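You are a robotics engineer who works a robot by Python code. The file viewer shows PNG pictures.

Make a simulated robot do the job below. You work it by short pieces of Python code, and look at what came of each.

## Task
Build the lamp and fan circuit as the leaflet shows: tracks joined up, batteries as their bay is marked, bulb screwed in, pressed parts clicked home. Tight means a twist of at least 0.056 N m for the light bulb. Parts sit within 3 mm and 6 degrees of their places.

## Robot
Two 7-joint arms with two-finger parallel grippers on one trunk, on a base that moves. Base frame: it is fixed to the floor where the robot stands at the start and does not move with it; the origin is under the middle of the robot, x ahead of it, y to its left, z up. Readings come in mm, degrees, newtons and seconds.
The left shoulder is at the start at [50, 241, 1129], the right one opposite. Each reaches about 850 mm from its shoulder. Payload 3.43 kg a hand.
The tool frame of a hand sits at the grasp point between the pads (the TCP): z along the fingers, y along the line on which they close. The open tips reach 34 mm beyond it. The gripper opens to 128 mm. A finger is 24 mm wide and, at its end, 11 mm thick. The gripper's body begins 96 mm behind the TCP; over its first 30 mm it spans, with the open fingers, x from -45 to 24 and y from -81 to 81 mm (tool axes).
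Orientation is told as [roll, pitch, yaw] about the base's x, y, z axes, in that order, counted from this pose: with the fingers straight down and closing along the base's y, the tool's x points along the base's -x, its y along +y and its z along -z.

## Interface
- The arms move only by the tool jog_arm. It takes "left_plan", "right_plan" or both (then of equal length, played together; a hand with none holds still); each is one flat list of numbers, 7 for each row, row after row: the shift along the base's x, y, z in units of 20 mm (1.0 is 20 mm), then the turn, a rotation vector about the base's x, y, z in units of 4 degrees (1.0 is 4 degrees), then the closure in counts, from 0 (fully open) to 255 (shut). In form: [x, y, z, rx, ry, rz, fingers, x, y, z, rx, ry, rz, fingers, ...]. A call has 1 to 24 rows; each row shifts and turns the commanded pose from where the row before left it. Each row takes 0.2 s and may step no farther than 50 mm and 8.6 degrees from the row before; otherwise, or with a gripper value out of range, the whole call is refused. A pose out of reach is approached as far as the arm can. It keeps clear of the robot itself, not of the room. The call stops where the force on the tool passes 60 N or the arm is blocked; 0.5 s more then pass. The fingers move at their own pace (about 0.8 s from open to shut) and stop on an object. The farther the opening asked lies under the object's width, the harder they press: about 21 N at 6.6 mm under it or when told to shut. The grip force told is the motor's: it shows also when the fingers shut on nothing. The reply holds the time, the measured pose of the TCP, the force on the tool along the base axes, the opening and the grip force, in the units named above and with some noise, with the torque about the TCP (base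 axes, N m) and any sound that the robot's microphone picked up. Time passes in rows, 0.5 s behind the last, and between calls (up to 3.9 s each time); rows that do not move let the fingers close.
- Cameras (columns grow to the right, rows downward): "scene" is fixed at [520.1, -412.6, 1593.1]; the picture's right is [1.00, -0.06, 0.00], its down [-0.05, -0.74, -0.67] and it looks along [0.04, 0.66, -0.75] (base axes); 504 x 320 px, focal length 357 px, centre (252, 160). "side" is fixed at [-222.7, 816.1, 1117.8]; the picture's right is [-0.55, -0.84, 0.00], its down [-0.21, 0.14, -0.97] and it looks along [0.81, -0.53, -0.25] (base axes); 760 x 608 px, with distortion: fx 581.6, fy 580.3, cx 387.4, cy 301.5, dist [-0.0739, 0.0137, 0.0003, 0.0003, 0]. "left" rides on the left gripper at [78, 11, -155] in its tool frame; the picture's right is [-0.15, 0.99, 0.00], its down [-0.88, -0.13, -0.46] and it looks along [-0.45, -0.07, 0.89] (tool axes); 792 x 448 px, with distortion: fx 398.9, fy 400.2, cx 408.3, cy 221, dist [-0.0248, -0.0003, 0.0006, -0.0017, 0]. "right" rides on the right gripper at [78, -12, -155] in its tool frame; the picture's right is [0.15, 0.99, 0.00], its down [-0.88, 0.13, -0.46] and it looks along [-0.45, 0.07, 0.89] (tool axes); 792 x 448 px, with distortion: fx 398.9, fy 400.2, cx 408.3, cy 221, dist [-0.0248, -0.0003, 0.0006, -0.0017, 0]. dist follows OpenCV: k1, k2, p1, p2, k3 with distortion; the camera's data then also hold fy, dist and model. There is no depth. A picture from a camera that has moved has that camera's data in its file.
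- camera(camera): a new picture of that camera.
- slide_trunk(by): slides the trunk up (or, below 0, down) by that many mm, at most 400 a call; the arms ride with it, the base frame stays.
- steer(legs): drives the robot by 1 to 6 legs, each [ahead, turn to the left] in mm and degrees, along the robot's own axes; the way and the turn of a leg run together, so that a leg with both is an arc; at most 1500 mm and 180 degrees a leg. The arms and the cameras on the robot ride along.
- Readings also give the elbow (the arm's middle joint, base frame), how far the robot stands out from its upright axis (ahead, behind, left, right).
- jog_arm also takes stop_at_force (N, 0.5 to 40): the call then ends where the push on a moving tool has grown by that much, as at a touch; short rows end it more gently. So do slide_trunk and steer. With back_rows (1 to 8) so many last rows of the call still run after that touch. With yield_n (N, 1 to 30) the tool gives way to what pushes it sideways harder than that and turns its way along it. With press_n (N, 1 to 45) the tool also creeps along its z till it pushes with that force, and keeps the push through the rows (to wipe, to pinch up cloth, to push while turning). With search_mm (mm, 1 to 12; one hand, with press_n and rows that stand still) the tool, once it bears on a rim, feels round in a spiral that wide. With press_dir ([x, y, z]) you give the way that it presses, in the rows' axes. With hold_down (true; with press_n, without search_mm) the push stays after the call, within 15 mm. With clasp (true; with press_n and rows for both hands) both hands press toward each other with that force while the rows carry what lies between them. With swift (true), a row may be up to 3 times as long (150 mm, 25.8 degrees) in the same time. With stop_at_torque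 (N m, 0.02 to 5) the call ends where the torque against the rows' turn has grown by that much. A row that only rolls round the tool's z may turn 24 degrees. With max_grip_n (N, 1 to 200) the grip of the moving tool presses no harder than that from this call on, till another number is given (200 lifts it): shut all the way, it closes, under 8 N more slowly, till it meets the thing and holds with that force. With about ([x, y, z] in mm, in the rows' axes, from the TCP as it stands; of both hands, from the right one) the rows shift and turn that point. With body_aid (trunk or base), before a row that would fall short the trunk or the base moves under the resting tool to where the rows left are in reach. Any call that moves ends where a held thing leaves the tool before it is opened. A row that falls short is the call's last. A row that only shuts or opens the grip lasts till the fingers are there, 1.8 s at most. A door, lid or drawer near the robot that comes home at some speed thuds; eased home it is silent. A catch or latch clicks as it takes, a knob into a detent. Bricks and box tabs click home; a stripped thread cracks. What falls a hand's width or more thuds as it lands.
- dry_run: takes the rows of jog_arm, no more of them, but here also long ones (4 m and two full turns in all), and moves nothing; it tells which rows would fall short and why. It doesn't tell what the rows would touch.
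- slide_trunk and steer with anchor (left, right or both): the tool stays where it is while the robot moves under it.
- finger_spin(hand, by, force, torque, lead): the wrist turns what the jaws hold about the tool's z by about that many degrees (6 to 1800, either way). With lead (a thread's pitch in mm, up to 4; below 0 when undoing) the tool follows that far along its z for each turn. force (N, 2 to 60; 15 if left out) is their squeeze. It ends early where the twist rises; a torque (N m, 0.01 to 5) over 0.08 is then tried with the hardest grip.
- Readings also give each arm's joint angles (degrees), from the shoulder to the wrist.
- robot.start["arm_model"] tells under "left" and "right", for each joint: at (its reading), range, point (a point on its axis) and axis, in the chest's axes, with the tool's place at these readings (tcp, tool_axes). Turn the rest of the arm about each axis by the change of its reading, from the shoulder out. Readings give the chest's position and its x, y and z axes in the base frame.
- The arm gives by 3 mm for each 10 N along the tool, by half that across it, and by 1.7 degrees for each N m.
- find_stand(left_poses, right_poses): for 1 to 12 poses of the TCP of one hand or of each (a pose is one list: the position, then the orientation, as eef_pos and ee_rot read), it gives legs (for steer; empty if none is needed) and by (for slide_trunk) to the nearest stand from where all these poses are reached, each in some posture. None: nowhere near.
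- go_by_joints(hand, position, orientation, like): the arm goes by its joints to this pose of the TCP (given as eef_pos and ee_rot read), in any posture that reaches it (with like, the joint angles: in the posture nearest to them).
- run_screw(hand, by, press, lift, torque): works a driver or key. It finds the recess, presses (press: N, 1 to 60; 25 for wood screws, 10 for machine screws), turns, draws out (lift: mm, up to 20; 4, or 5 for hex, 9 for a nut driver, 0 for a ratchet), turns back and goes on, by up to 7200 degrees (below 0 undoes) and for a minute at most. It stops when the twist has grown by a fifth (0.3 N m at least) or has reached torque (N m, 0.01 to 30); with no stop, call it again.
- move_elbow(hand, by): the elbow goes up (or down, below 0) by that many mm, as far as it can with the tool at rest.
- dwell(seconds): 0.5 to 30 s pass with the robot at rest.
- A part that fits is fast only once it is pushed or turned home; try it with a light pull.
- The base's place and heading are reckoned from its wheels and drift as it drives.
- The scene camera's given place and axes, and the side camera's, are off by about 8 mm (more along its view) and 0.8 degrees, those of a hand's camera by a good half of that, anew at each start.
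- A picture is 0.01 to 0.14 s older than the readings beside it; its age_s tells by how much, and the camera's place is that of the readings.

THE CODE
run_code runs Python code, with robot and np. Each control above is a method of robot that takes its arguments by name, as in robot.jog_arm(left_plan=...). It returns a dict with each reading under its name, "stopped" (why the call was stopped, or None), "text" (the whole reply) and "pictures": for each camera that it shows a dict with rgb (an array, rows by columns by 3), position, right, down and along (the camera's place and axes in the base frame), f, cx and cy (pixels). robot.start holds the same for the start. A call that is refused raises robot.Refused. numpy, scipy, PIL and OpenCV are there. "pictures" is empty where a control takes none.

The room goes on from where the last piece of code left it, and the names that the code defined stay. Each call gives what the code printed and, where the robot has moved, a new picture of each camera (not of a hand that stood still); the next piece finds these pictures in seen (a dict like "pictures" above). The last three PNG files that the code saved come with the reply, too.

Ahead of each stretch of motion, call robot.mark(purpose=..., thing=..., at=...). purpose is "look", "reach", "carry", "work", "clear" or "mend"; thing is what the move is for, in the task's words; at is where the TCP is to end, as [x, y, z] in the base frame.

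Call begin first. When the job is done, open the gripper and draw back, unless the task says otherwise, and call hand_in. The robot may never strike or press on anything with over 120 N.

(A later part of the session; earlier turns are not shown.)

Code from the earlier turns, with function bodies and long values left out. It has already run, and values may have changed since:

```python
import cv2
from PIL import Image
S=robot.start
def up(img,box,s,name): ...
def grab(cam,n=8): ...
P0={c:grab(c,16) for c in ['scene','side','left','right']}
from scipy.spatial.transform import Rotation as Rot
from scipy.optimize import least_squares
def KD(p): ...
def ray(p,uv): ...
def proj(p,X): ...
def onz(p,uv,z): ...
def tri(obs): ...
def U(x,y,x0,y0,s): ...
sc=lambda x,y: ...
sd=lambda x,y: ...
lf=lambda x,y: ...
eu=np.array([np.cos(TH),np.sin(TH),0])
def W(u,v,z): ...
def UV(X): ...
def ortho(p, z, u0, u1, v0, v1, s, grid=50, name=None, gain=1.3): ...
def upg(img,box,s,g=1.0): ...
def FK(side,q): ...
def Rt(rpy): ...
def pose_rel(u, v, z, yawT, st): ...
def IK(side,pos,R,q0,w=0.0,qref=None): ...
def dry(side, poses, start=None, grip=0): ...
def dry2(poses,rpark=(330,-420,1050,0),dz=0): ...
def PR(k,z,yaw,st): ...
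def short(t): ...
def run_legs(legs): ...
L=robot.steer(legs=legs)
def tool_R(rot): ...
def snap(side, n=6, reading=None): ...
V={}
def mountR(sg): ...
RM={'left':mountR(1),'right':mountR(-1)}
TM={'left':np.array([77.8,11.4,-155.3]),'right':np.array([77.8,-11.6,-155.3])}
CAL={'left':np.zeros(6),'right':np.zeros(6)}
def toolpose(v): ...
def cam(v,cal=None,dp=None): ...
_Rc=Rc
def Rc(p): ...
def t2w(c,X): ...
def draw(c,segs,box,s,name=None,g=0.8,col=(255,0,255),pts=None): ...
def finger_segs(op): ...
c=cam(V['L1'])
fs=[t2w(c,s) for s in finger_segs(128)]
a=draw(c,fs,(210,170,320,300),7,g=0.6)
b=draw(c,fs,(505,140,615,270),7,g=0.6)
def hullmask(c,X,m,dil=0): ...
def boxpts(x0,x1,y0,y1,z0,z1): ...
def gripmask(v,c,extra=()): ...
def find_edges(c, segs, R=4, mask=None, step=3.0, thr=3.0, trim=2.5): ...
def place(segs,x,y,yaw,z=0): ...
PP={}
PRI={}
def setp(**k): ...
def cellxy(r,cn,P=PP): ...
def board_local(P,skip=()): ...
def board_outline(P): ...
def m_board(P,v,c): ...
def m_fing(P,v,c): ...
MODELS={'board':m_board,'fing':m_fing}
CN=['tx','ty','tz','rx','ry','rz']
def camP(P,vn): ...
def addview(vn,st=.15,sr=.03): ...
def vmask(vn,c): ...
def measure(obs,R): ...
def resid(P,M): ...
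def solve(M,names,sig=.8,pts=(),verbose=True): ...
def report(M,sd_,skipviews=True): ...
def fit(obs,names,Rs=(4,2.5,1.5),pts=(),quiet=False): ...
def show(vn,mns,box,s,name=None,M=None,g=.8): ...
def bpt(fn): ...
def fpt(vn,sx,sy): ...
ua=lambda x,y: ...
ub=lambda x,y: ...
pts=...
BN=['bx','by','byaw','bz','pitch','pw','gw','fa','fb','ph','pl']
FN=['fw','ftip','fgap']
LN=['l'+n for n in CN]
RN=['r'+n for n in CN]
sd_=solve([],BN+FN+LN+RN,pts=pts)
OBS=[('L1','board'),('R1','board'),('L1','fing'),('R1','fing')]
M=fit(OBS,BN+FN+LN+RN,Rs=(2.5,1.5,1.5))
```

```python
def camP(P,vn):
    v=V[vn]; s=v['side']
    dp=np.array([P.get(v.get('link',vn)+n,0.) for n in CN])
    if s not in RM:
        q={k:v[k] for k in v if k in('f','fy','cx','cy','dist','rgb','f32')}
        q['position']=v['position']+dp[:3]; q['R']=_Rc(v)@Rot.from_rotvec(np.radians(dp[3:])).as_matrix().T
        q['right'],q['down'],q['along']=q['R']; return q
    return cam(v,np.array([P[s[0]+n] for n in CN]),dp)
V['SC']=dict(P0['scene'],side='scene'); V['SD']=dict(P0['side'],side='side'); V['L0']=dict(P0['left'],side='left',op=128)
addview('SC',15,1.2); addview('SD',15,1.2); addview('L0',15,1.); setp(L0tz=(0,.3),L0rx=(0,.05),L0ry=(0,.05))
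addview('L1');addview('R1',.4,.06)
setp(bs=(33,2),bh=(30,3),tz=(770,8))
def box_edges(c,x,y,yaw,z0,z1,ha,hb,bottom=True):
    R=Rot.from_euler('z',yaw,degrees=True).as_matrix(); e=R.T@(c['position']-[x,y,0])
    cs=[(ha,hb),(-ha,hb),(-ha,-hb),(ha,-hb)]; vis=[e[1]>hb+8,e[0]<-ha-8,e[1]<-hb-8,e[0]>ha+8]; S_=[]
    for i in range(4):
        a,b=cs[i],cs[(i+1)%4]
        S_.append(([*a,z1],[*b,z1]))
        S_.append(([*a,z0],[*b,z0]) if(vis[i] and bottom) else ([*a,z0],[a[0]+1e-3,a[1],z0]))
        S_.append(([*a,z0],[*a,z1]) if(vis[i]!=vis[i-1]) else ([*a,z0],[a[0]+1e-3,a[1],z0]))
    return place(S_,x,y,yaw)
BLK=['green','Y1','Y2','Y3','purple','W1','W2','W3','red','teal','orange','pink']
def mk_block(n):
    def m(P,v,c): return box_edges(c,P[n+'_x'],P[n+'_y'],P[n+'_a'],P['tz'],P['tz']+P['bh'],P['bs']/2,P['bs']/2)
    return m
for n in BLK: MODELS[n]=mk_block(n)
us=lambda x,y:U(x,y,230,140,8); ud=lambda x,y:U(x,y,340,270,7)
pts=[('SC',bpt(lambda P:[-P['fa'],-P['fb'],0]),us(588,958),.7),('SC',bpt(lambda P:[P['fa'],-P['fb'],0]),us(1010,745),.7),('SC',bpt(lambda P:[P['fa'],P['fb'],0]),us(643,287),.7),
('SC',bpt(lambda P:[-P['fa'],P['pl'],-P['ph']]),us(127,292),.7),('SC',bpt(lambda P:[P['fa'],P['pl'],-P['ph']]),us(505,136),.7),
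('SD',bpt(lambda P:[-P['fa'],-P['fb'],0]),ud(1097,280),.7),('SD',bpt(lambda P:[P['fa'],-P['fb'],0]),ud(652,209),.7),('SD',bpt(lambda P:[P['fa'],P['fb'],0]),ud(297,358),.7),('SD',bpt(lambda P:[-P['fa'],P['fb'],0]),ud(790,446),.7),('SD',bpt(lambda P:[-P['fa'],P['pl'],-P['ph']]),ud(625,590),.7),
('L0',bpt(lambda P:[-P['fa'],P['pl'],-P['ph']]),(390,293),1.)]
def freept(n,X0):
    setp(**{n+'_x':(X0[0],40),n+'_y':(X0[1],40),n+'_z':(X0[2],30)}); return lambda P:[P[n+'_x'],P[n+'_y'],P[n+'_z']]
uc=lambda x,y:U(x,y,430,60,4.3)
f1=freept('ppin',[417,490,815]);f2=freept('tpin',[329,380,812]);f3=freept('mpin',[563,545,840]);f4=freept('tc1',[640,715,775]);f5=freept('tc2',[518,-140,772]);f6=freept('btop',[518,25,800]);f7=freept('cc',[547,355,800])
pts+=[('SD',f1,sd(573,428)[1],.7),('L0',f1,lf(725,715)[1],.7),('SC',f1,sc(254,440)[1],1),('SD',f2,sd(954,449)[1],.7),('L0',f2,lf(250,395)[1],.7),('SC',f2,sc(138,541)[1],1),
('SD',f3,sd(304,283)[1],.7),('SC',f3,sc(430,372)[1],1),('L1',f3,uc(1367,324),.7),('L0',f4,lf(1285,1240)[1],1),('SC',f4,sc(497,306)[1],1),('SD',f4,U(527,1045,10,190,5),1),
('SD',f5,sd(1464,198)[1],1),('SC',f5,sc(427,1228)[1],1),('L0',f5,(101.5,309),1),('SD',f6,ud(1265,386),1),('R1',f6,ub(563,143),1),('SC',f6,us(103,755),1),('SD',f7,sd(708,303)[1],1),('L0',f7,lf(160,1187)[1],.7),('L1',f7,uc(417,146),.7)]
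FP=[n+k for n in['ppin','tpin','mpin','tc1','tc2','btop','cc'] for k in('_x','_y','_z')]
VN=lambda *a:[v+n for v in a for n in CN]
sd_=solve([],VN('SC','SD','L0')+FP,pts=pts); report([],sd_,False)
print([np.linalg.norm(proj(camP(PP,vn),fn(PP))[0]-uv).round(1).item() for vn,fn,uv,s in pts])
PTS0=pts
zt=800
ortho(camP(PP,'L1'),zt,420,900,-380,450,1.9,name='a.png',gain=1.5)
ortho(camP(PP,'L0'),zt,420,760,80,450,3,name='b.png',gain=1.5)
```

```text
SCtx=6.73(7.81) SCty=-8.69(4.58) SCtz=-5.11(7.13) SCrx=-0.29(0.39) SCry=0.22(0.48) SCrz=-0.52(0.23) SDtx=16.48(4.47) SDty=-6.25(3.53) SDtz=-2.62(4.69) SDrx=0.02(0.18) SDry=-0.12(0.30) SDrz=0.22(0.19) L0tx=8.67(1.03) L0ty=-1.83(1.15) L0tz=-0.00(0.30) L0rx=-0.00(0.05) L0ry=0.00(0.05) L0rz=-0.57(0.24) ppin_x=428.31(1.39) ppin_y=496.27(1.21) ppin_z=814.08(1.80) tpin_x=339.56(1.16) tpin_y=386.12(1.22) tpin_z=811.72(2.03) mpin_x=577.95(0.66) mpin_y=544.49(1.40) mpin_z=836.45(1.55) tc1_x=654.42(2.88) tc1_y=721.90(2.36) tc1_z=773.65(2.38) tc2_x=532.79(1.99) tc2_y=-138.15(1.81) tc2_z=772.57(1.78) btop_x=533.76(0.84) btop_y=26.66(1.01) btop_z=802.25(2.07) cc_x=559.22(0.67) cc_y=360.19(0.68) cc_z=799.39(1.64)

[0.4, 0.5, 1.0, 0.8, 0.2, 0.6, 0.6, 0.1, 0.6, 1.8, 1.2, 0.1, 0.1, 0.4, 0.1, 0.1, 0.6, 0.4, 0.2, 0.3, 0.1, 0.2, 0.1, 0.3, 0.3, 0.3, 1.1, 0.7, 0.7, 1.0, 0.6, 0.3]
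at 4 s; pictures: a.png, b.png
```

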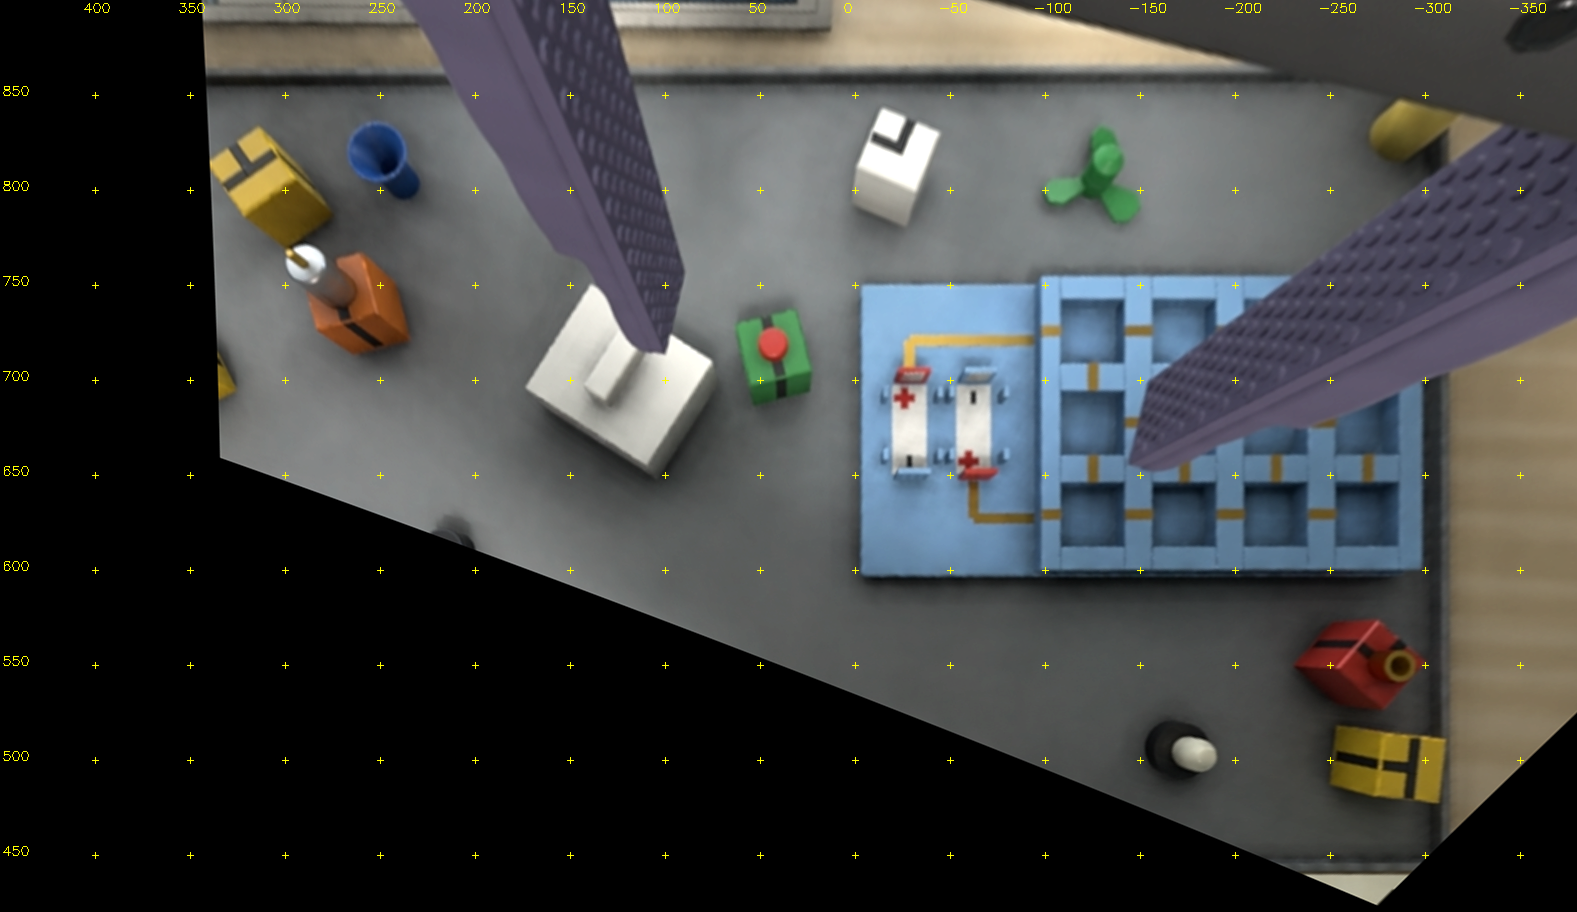

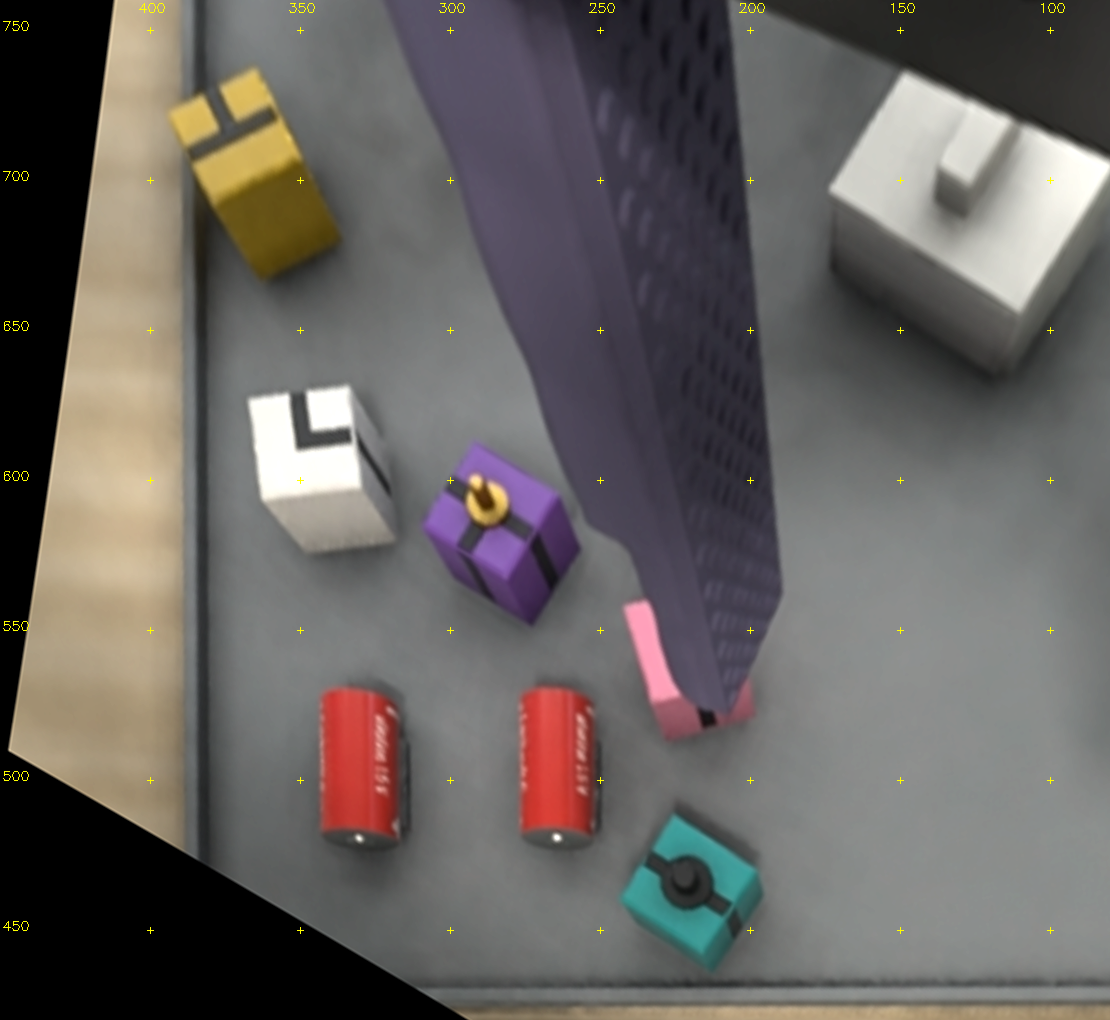

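```python
INIT={'green':(719,43,8),'W3':(826,-24,-24),'Y1':(815,322,35),'Y2':(715,372,27),'orange':(747,272,35),'W1':(612,348,-84),'purple':(589,286,148),'teal':(466,222,57),'pink':(543,220,18),'red':(550,-276,-41),'Y3':(496,-293,84),'W2':(812,150,-105)}
# reference direction: straight = along the track, T = the stem, corner = the port from which the other lies 90 deg counter-clockwise
for n,(u,v,a) in INIT.items():
    X=W(u,v,0); setp(**{n+'_x':(X[0],5),n+'_y':(X[1],5),n+'_a':(a+23.3,6)})
setp(tz=(768,5),bh=(32,3),bs=(33,1.5))
def BP(*ns): return [n+k for n in ns for k in('_x','_y','_a')]
OB2=[('L1',n) for n in['green','W3','Y1','orange','red','Y3']]+[('R1',n) for n in['green','red','Y3']]+[('L0',n) for n in['Y2','W1','purple','teal','pink']]
M=fit(OB2,BP(*[n for n in BLK if n!='W2'])+['bs','bh','tz'],Rs=(4,3,2),quiet=True)
OB3=[(v,n) for v in('SC','SD') for n in BLK]+[('SC','board'),('SD','board')]
M=fit([('SC','W2'),('SD','W2')],BP('W2'),Rs=(3,2,1.5),quiet=True)
M=fit(OBS+OB2+OB3,BP(*BLK)+['bs','bh','tz']+BN+FN+LN+RN+VN('SC','SD','L0','L1','R1')+FP,Rs=(2,1.5),pts=PTS0[11:])
for n in BLK: print(n,UV(np.array([PP[n+'_x'],PP[n+'_y'],0]))[:2],round(PP[n+'_a']-23.3,1))
show('SD',BLK+['board'],(170,280,580,480),3.8,'a.png')
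show('L0',BLK,(480,20,792,260),4.5,'b.png')
```

```text
green_x=642.57(0.55) green_y=323.50(0.38) green_a=37.44(0.77) Y1_x=618.87(0.73) Y1_y=613.83(1.01) Y1_a=58.57(0.73) Y2_x=508.95(0.96) Y2_y=625.64(1.02) Y2_a=49.56(0.88) Y3_x=571.73(0.59) Y3_y=-74.66(0.53) Y3_a=106.89(0.49) purple_x=427.68(0.84) purple_y=496.99(0.82) purple_a=171.08(0.88) W1_x=423.86(0.89) W1_y=563.05(0.92) W1_a=-59.64(0.76) W2_x=687.21(1.14) W2_y=456.16(0.91) W2_a=-79.41(3.74) W3_x=764.99(0.74) W3_y=304.15(0.45) W3_a=1.12(1.12) red_x=615.64(0.58) red_y=-38.53(0.48) red_a=-17.86(0.68) teal_x=338.62(0.85) teal_y=386.58(0.84) teal_a=79.92(0.68) orange_x=578.77(0.65) orange_y=545.92(0.83) orange_a=38.87(0.82) pink_x=410.79(0.86) pink_y=417.03(0.86) pink_a=39.38(1.78) bs=33.90(0.10) bh=30.88(0.17) tz=767.10(1.08) bx=706.84(0.58) by=81.06(0.33) byaw=23.32(0.09) bz=788.59(1.04) pitch=49.78(0.09) pw=34.69(0.11) gw=6.08(0.22) fa=79.81(0.16) fb=102.91(0.21) ph=12.15(0.28) pl=199.04(0.34) fw=11.60(0.06) ftip=33.99(0.30) fgap=0.01(0.27) ltx=0.76(0.38) lty=2.83(0.25) ltz=1.94(0.86) lrx=0.42(0.05) lry=0.08(0.07) lrz=-0.65(0.08) rtx=-1.18(0.41) rty=-0.60(0.31) rtz=-2.57(0.88) rrx=0.02(0.07) rry=-0.35(0.09) rrz=0.38(0.08) ppin_x=427.73(1.10) ppin_y=497.15(1.00) ppin_z=811.45(1.36) tpin_x=338.38(1.02) tpin_y=386.28(0.99) tpin_z=809.26(1.41) mpin_x=578.28(0.83) mpin_y=546.04(1.09) mpin_z=834.16(1.30) tc1_x=655.09(2.09) tc1_y=723.97(1.70) tc1_z=770.51(1.70) tc2_x=532.58(1.70) tc2_y=-141.05(1.71) tc2_z=770.81(1.86) btop_x=533.97(0.96) btop_y=25.75(1.04) btop_z=800.52(2.10) cc_x=559.57(0.80) cc_y=360.48(0.70) cc_z=796.96(1.67)
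L1/board:n504,m0.17 R1/board:n538,m0.16 L1/fing:n164,m0.09 R1/fing:n135,m0.12 L1/green:n54,m0.29 L1/W3:n47,m0.15 L1/Y1:n60,m0.12 L1/orange:n65,m0.18 L1/red:n68,m0.19 L1/Y3:n74,m0.19 R1/green:n42,m0.13 R1/red:n47,m0.41 R1/Y3:n46,m0.37 L0/Y2:n52,m0.14 L0/W1:n64,m0.08 L0/purple:n48,m0.20 L0/teal:n65,m0.15 L0/pink:n9,m0.20 SC/green:n8,m0.09 SC/Y1:n8,m0.19 SC/Y2:n8,m0.15 SC/Y3:n20,m0.13 SC/purple:n8,m0.20 SC/W1:n8,m0.10 SC/W2:n7,m0.16 SC/W3:n9,m0.24 SC/red:n17,m0.16 SC/teal:n8,m0.19 SC/orange:n8,m0.12 SC/pink:n8,m0.19 SD/green:n20,m0.15 SD/Y1:n27,m0.30 SD/Y2:n36,m0.30 SD/Y3:n18,m0.36 SD/purple:n33,m0.17 SD/W1:n37,m0.16 SD/W2:n25,m0.10 SD/W3:n17,m0.08 SD/red:n17,m0.14 SD/teal:n36,m0.23 SD/orange:n29,m0.27 SD/pink:n24,m0.19 SC/board:n211,m0.10 SD/board:n219,m0.17
green [718.12  42.95] 14.1
Y1 [811.2  318.97] 35.3
Y2 [714.91 373.3 ] 26.3
Y3 [ 495.57 -294.71] 83.6
purple [589.38 287.29] 147.8
W1 [612.   349.48] -82.9
W2 [811.6  147.14] -102.7
W3 [822.9  -23.24] -22.2
red [ 550.19 -278.9 ] -41.2
teal [463.92 221.11] 56.6
orange [747.51 272.47] 15.6
pink [542.24 220.53] 16.1
at 4 s; pictures: a.png, b.png
```

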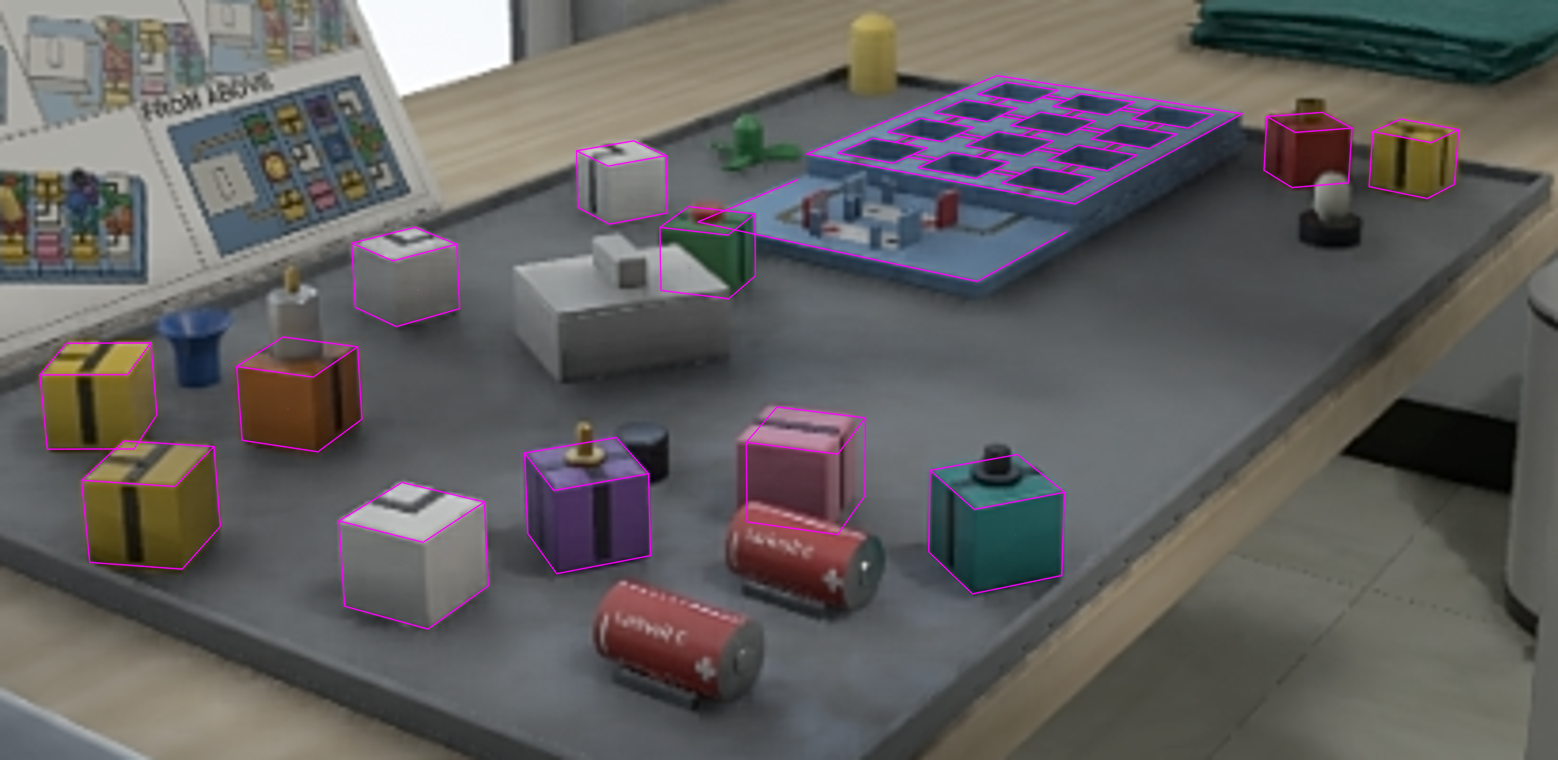

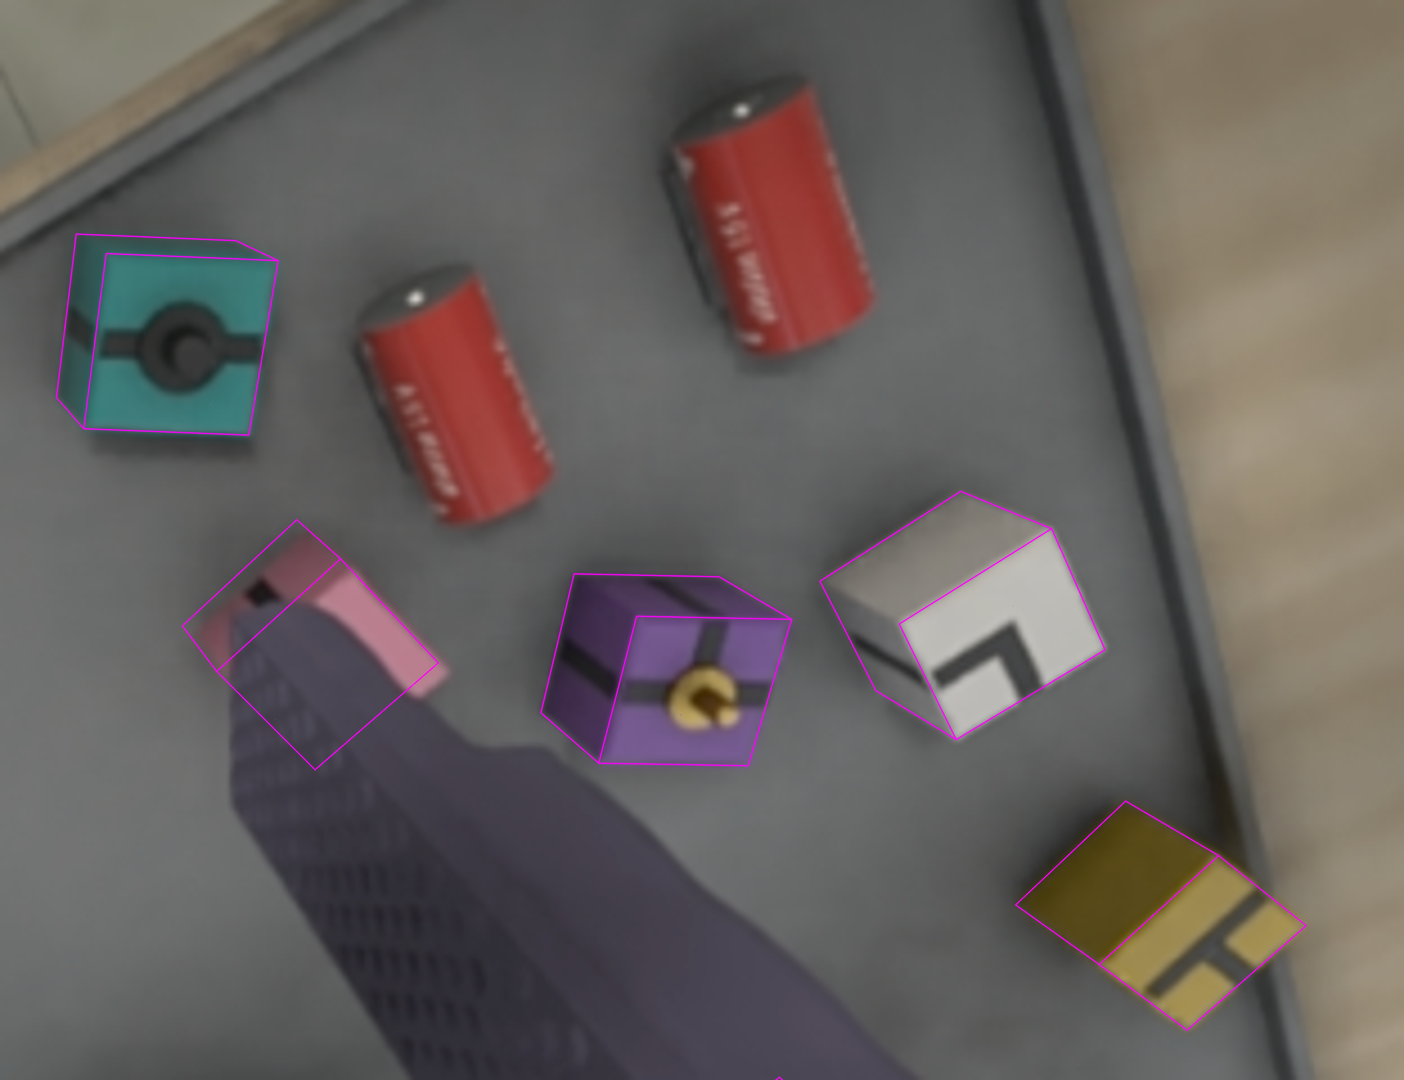

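```python
def B2W(X,P=PP): return place(np.atleast_2d(X),P['bx'],P['by'],P['byaw'],P['bz'])
def W2B(X,P=PP): return (np.atleast_2d(X)-[P['bx'],P['by'],P['bz']])@Rot.from_euler('z',P['byaw'],degrees=True).as_matrix()
def bortho(c,z,a0,a1,b0,b1,s,grid=10,g=.8):
    As=a1-(np.arange(int((a1-a0)*s))+.5)/s; Bs=b1-(np.arange(int((b1-b0)*s))+.5)/s
    Bb,Aa=np.meshgrid(Bs,As); X=B2W(np.stack([Aa,Bb,Aa*0+z],-1).reshape(-1,3))
    m=proj(c,X).reshape(Aa.shape+(2,)).astype(np.float32)
    im=cv2.remap(c['f32'],m[...,0],m[...,1],cv2.INTER_CUBIC); im=(255*np.clip(im/255,0,1)**g).astype(np.uint8)
    if grid:
        for a in np.arange(np.ceil(a0/grid)*grid,a1,grid):
            y=int((a1-a)*s); cv2.putText(im,str(int(a)),(2,y+4),0,.4,(255,255,0),1)
            for b in np.arange(np.ceil(b0/grid)*grid,b1,grid): cv2.drawMarker(im,(int((b1-b)*s),y),(255,255,0),0,5,1)
        for b in np.arange(np.ceil(b0/grid)*grid,b1,grid): cv2.putText(im,str(int(b)),(int((b1-b)*s)-12,12),0,.4,(255,255,0),1)
    return im
Image.fromarray(np.hstack([bortho(camP(PP,k),-PP['ph'],-45,45,105,205,7.5) for k in('L1','R1')])).save('a.png')
upg(V['SD']['rgb'],(372,318,432,352),22,.7).save('b.png')
upg(V['L1']['rgb'],(328,132,420,216),12,.9).save('c.png')
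```

```text
at 4 s; pictures: a.png, b.png, c.png
```

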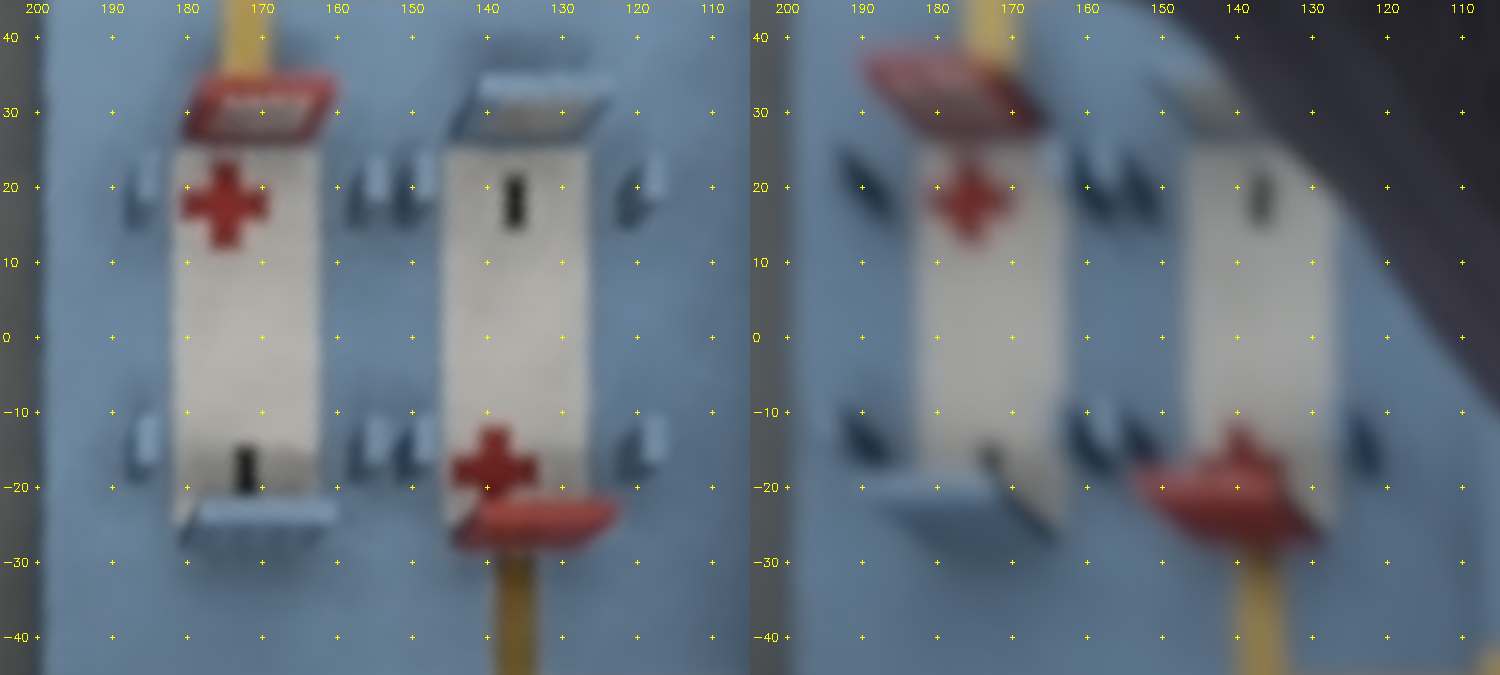

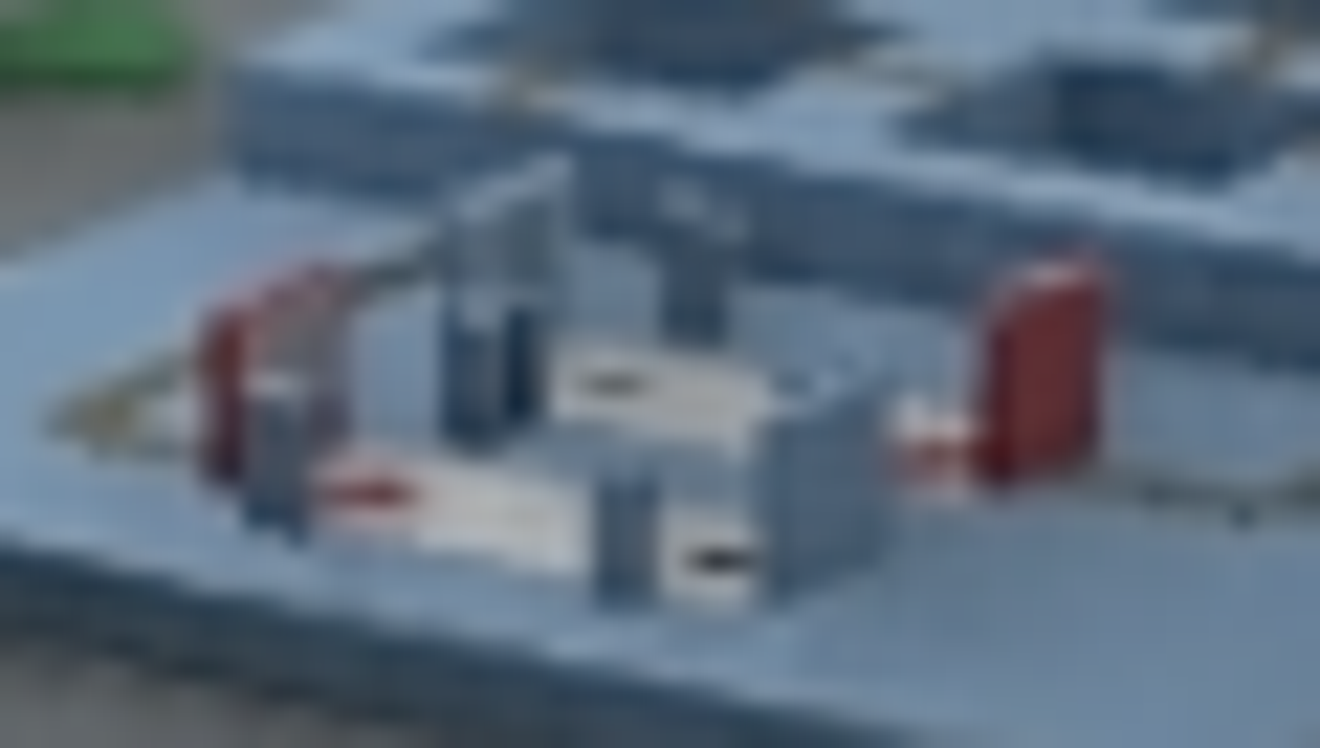

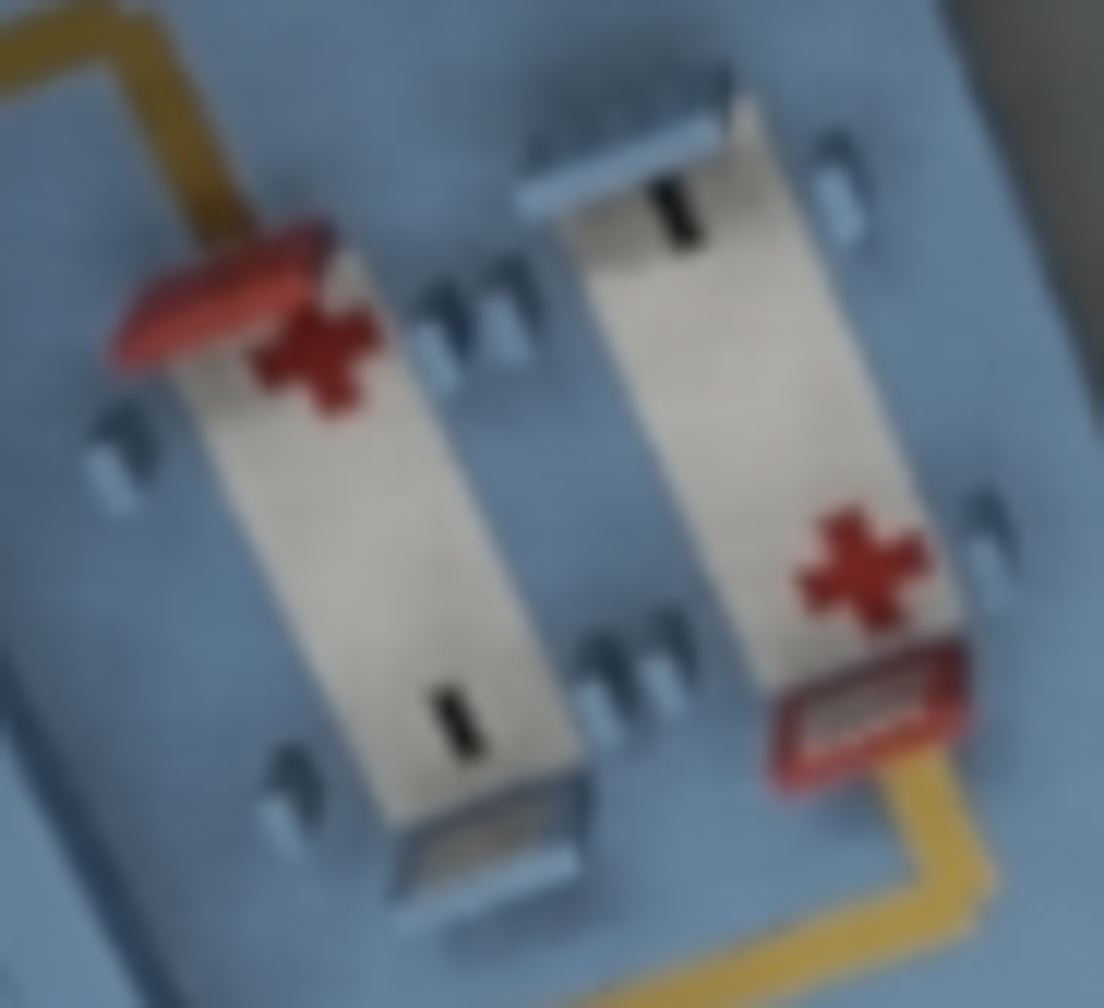

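```python
def circ(C,e1,e2,r,n=16,a0=0,a1=360):
    t=np.radians(np.linspace(a0,a1,n+1)); k=2/(1+np.cos((t[1]-t[0])/2))
    X=C+k*r*(np.cos(t)[:,None]*e1+np.sin(t)[:,None]*e2); return np.stack([X[:-1],X[1:]],1)
def cyl_edges(c,A,B,r,n=8,full=(True,True),ends=(True,True)):
    A=np.array(A,float);B=np.array(B,float); ax=(B-A)/np.linalg.norm(B-A); e=c['position']-A; h=e@ax; e=e-h*ax; d=np.linalg.norm(e); e1=e/d; e2=np.cross(ax,e1)
    th=np.degrees(np.arccos(min(r/d,.999))); S_=[]
    for s in(-1,1):
        o=r*(np.cos(np.radians(th))*e1+s*np.sin(np.radians(th))*e2); S_.append([A+o,B+o])
    S_=[np.array(S_)]
    for i,(C,vis) in enumerate([(A,h<0),(B,h>np.linalg.norm(B-A))]):
        if not ends[i]: continue
        S_.append(circ(C,e1,e2,r,n,-th,th))
        back=circ(C,e1,e2,r,n,th,360-th)
        if not(vis and full[i]): back[:,1]=back[:,0]+1e-4
        S_.append(back)
    return np.vstack(S_)
setp(br=(13.1,.3),bl=(49,1.),bzc=(13.3,1.))
def mk_bat(n):
    def m(P,v,c):
        a=np.radians(P[n+'_a']); d=np.array([np.cos(a),np.sin(a),0]); C=np.array([P[n+'_x'],P[n+'_y'],P['tz']+P['bzc']])
        return cyl_edges(c,C-d*P['bl']/2,C+d*P['bl']/2,P['br'],n=5)
    m.trim=1; return m
for n,(u,v) in {'bat1':(505,266),'bat2':(505,333)}.items():
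    X=W(u,v,0); setp(**{n+'_x':(X[0],4),n+'_y':(X[1],4),n+'_a':(23.3,3)}); MODELS[n]=mk_bat(n)
M=fit([(v,n) for v in('L0','SD') for n in('bat1','bat2')],BP('bat1','bat2')+['br','bl','bzc'],Rs=(4,3,2,1.5))
def pos(n,z=0): return np.array([PP[n+'_x'],PP[n+'_y'],z])
print(UV(pos('bat1')),UV(pos('bat2')))
Image.fromarray(np.hstack([show('L0',['bat1','bat2'],(550,30,690,145),5),show('SD',['bat1','bat2'],(315,385,415,467),7.015)[:575]])).save('a.png')

# ---------- motion ----------
def now(side='left'):
    p=robot.camera(camera=side)['pictures'][side]; p=dict(p,side=side); return toolpose(p)
def yaw_of(R): return np.degrees(np.arctan2(-R[1,0],-R[0,0]))
def cnt(op): return float(np.clip(255*(1-op/128),0,255))
YAW={'left':9.9,'right':9.9}; GRIP={'left':0.,'right':0.}
def path(wps,vmax=42.,wmax=8.2,rad=45.,n=None,acc=2.5):
    # wps: rows of x,y,z,yaw ; rounded corners, eased ends -> poses per row
    w=np.array(wps,float); pts=[w[0]]
    for i in range(1,len(w)-1):
        a,b,c_=w[i-1],w[i],w[i+1]; la=np.linalg.norm((b-a)[:3]); lc=np.linalg.norm((c_-b)[:3])
        r_=rad[i-1] if np.ndim(rad) else rad
        A=b+(a-b)*min(r_/max(la,1e-6),.5); C=b+(c_-b)*min(r_/max(lc,1e-6),.5)
        pts+=[(1-t)**2*A+2*t*(1-t)*b+t*t*C for t in np.linspace(0,1,15)]
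    pts.append(w[-1]); pts=np.array(pts); d=np.diff(pts,axis=0)
    s=np.r_[0,np.cumsum(np.maximum(np.linalg.norm(d[:,:3],axis=1)/vmax,abs(d[:,3])/wmax)+1e-9)]
    def prof(N): 
        k=np.arange(N)+.5; return np.minimum(1,np.minimum(k+.3,N-k+.3)/acc)
    N=n or next(N for N in range(1,200) if prof(N).sum()>=s[-1])
    v=prof(N); t=np.cumsum(v)/v.sum()*s[-1]
    return np.stack([np.interp(t,s,pts[:,k]) for k in range(4)],1)
def rows_from(side,poses,grips,start=None):
    p,R=start or now(side); out=[]; y0=cur_yaw(side,R)
    tilt=Rot.from_matrix(R@Rt([0,0,y0]).T).as_rotvec(); N=len(poses)
    for i,(q,g) in enumerate(zip(poses,grips)):
        Rn=Rot.from_rotvec(tilt*max(0,1-(i+1)/min(N,4))).as_matrix()@Rt([0,0,q[3]])
        out.append([*((q[:3]-p)/20),*(np.degrees(Rot.from_matrix(Rn@R.T).as_rotvec())/4),g]); p=q[:3];R=Rn
    return np.array(out)
def cur_yaw(side,R): y=yaw_of(R); return y+360*round((YAW[side]-y)/360)
def here(side='left'): p,R=now(side); return np.r_[p,cur_yaw(side,R)]
def flat(r): return [float(x) for x in np.ravel(r)]
def T4(u,v,z,yT): return np.r_[W(u,v,z),yT+23.3]
hl=here('left'); hr=here('right')
hov=np.r_[pos('bat1',862),PP['bat1_a']]
pl=path([hl,T4(610,170,950,-5),hov+[0,0,30,0],hov])
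c_,s_=np.cos(np.radians(9.9)),np.sin(np.radians(9.9))
park=np.array([305.7+c_*330+s_*400,-84.8+s_*330-c_*400,1030,9.9])
pr=path([hr,np.r_[305.7+c_*380+s_*200,-84.8+s_*380-c_*200,1060,9.9],park],n=len(pl),rad=120)
print(len(pl),np.linalg.norm(np.diff(pr[:,:3],axis=0),axis=1).max())
rl=rows_from('left',pl,[cnt(44)]*len(pl)); rr=rows_from('right',pr,[0]*len(pr))
print(robot.dry_run(left_plan=flat(rl),right_plan=flat(rr))['text'])
more=np.array([hov-[0,0,55,0],hov+[0,0,20,0],T4(620,150,880,0),T4(680,-70,880,0),T4(730,-280,830,-90)])
rl2=rows_from('left',np.vstack([pl,more]),[0]*(len(pl)+5)); rr2=np.vstack([rr,np.zeros((5,7))])
print(robot.dry_run(left_plan=flat(rl2),right_plan=flat(rr2))['text'])
```

```text
bat1_x=361.08(0.28) bat1_y=446.38(0.20) bat1_a=22.66(0.74) bat2_x=334.55(0.32) bat2_y=507.15(0.24) bat2_a=18.50(0.71) br=13.10(0.12) bl=47.97(0.46) bzc=14.26(0.25)
L0/bat1:n46,m0.34 L0/bat2:n40,m0.68 SD/bat1:n23,m0.68 SD/bat2:n32,m0.90
[508.19 267.16   0.  ] [507.87 333.46   0.  ]
11 45.39979345573187
every row is in reach
every row is in reach
at 4 s; pictures: scene, side, a.png
```

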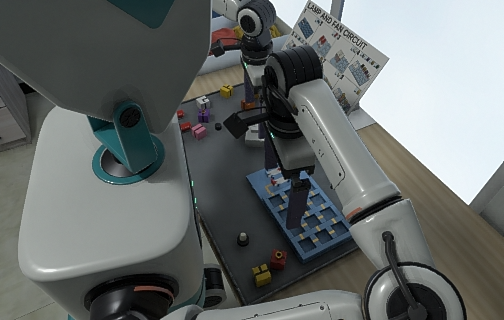

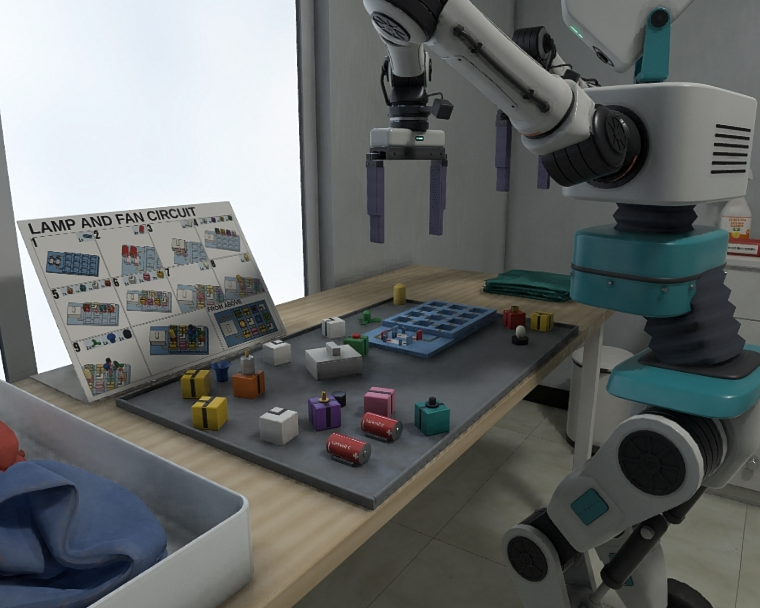

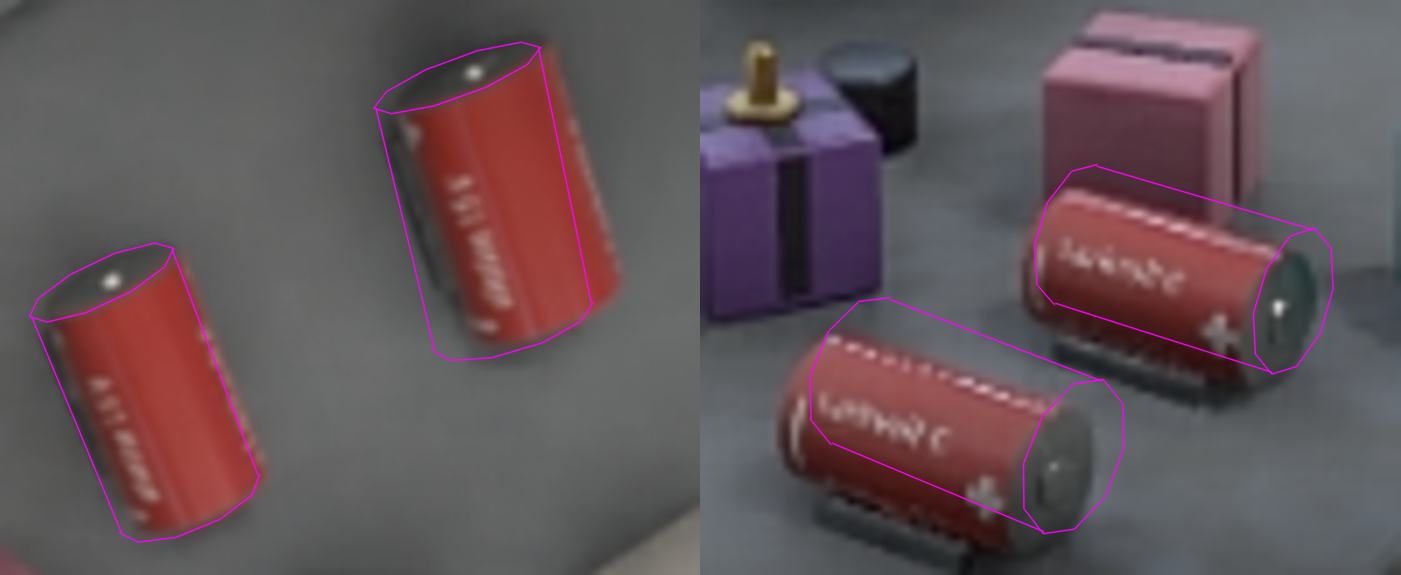

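```python
def triV(obs): return tri([(camP(PP,vn),uv) for vn,uv in obs])
n1=triV([('L0',U(111,281,550,30,5)),('SD',U(1278-700,308,315,385,7.015))]); n2=triV([('L0',U(474,72,550,30,5)),('SD',U(1053-700,468,315,385,7.015))])
print(UV(n1[0]),n1[1],UV(n2[0]),n2[1])
for n,q in(('bat1',n1[0]),('bat2',n2[0])):
    X=q+25*eu; setp(**{n+'_x':(X[0],4),n+'_y':(X[1],4),n+'_a':(23.3,3)})
setp(br=(13.1,.3),bl=(49,1.),bzc=(13.3,1.))
M=fit([(v,n) for v in('L0','SD') for n in('bat1','bat2')],BP('bat1','bat2')+['br','bl','bzc'],Rs=(2.5,2,1.5))
print(UV(pos('bat1')),UV(pos('bat2')))
Image.fromarray(np.hstack([show('L0',['bat1','bat2'],(550,30,690,145),5),show('SD',['bat1','bat2'],(315,385,415,467),7.015)[:575]])).save('a.png')
```

```text
[485.74 269.66 780.31] [np.float64(0.3), np.float64(0.2)] [485.33 339.21 780.38] [np.float64(0.2), np.float64(0.1)]
bat1_x=361.33(0.20) bat1_y=449.60(0.15) bat1_a=23.99(0.58) bat2_x=333.25(0.18) bat2_y=513.91(0.16) bat2_a=24.14(0.53) br=12.68(0.08) bl=48.02(0.28) bzc=10.41(0.17)
L0/bat1:n46,m0.14 L0/bat2:n55,m0.20 SD/bat1:n35,m0.11 SD/bat2:n35,m0.28
[509.7  270.01   0.  ] [509.34 340.18   0.  ]
at 4 s; pictures: a.png
```

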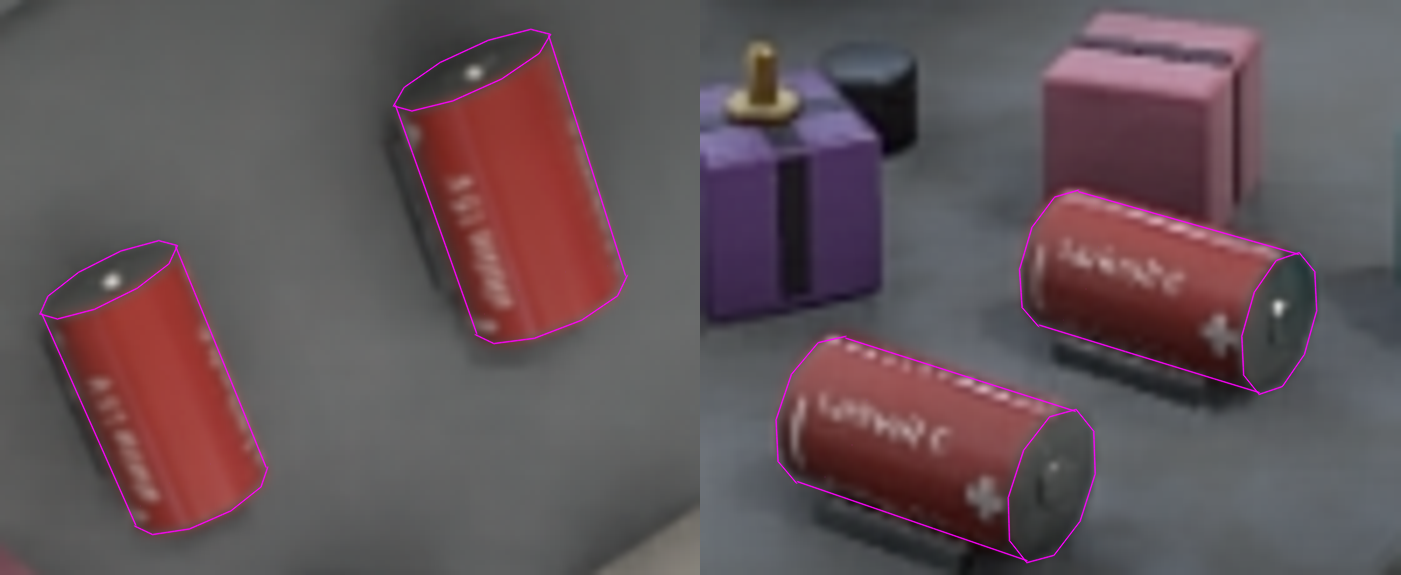

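```python
LOG=[]
def brief(r,side='left'):
    h=here(side); p,R=now(side); tl=np.degrees(Rot.from_matrix(R@Rt([0,0,h[3]]).T).as_rotvec())
    extra=[l for l in r['text'].split('\n') if not any(l.startswith(k) for k in('time_s','left_','right_','trunk','robot x','stands','chest'))]
    print(f"t={r['time_s']} uvz={UV(h[:3])} yT={h[3]-23.3:.2f} tilt={tl[:2]} F={r[side+'_force']} M={r[side+'_moment']} op={r[side+'_opening']} gf={r[side+'_finger_force']} q={np.round(r[side+'_joint angles']).astype(int).tolist()} chest={r['chest position']} stop={r['stopped']} {extra}")
    LOG.append((h,r[side+'_eef_pos'],r[side+'_ee_rot'],R))
def jog(poses,grips,side='left',check=True,**kw):
    global L
    poses=np.array(poses,float)
    if np.ndim(grips)==0: grips=[grips]*len(poses)
    r=rows_from(side,poses,grips)
    if check:
        t=robot.dry_run(**{side+'_plan':flat(r)})['text']
        if not t.startswith('every'): raise RuntimeError(t)
    L=robot.jog_arm(**{side+'_plan':flat(r)},**kw)
    YAW[side]=poses[-1][3]; GRIP[side]=grips[-1]
    brief(L,side); 
    if L['stopped'] is None: print('  miss',here(side)-poses[-1])
    return L
def mark(p,t,at): robot.mark(purpose=p,thing=t,at=[round(float(x),1) for x in at[:3]])
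def view(vn,n=6):
    V[vn]=snap('left',n); V[vn]['op']=L['left_opening']; addview(vn); return V[vn]
hl=here('left'); hov=np.r_[pos('bat1',852),23.5]
pl=path([hl,T4(610,170,950,-5),hov+[0,0,35,0],hov],n=13)
pr=path([hr,np.r_[305.7+c_*380+s_*200,-84.8+s_*380-c_*200,1060,9.9],park],n=len(pl),rad=120)
rl=rows_from('left',pl,[cnt(42)]*len(pl)); rr=rows_from('right',pr,[0]*len(pr))
print(robot.dry_run(left_plan=flat(rl),right_plan=flat(rr))['text'])
mark('reach','first battery',hov)
L=robot.jog_arm(left_plan=flat(rl),right_plan=flat(rr)); YAW['left']=hov[3]; GRIP['left']=cnt(42)
brief(L); print(here()-hov)
view('L2')
show('L2',['bat1','bat2','fing','purple','teal','pink','W1'],(200,0,700,330),3,'a.png')
```

```text
every row is in reach
t=7.6 uvz=[509.6  268.83 855.17] yT=0.20 tilt=[-0.11 -0.08] F=[0.8, -0.1, 0.6] M=[-0.03, 0.02, -0.01] op=42.4 gf=0.0 q=[-57, 40, 71, 130, 73, -109, 5] chest=[304.2, -85.3, 1128.0] stop=None ["left joints allow a turn about the tool's z of: [180.0, -170.0]", "right joints allow a turn about the tool's z of: [310.0, -20.0]"]
[ 0.37 -1.12  3.17  0.  ]
at 8 s; pictures: scene, right, left, side, a.png
```

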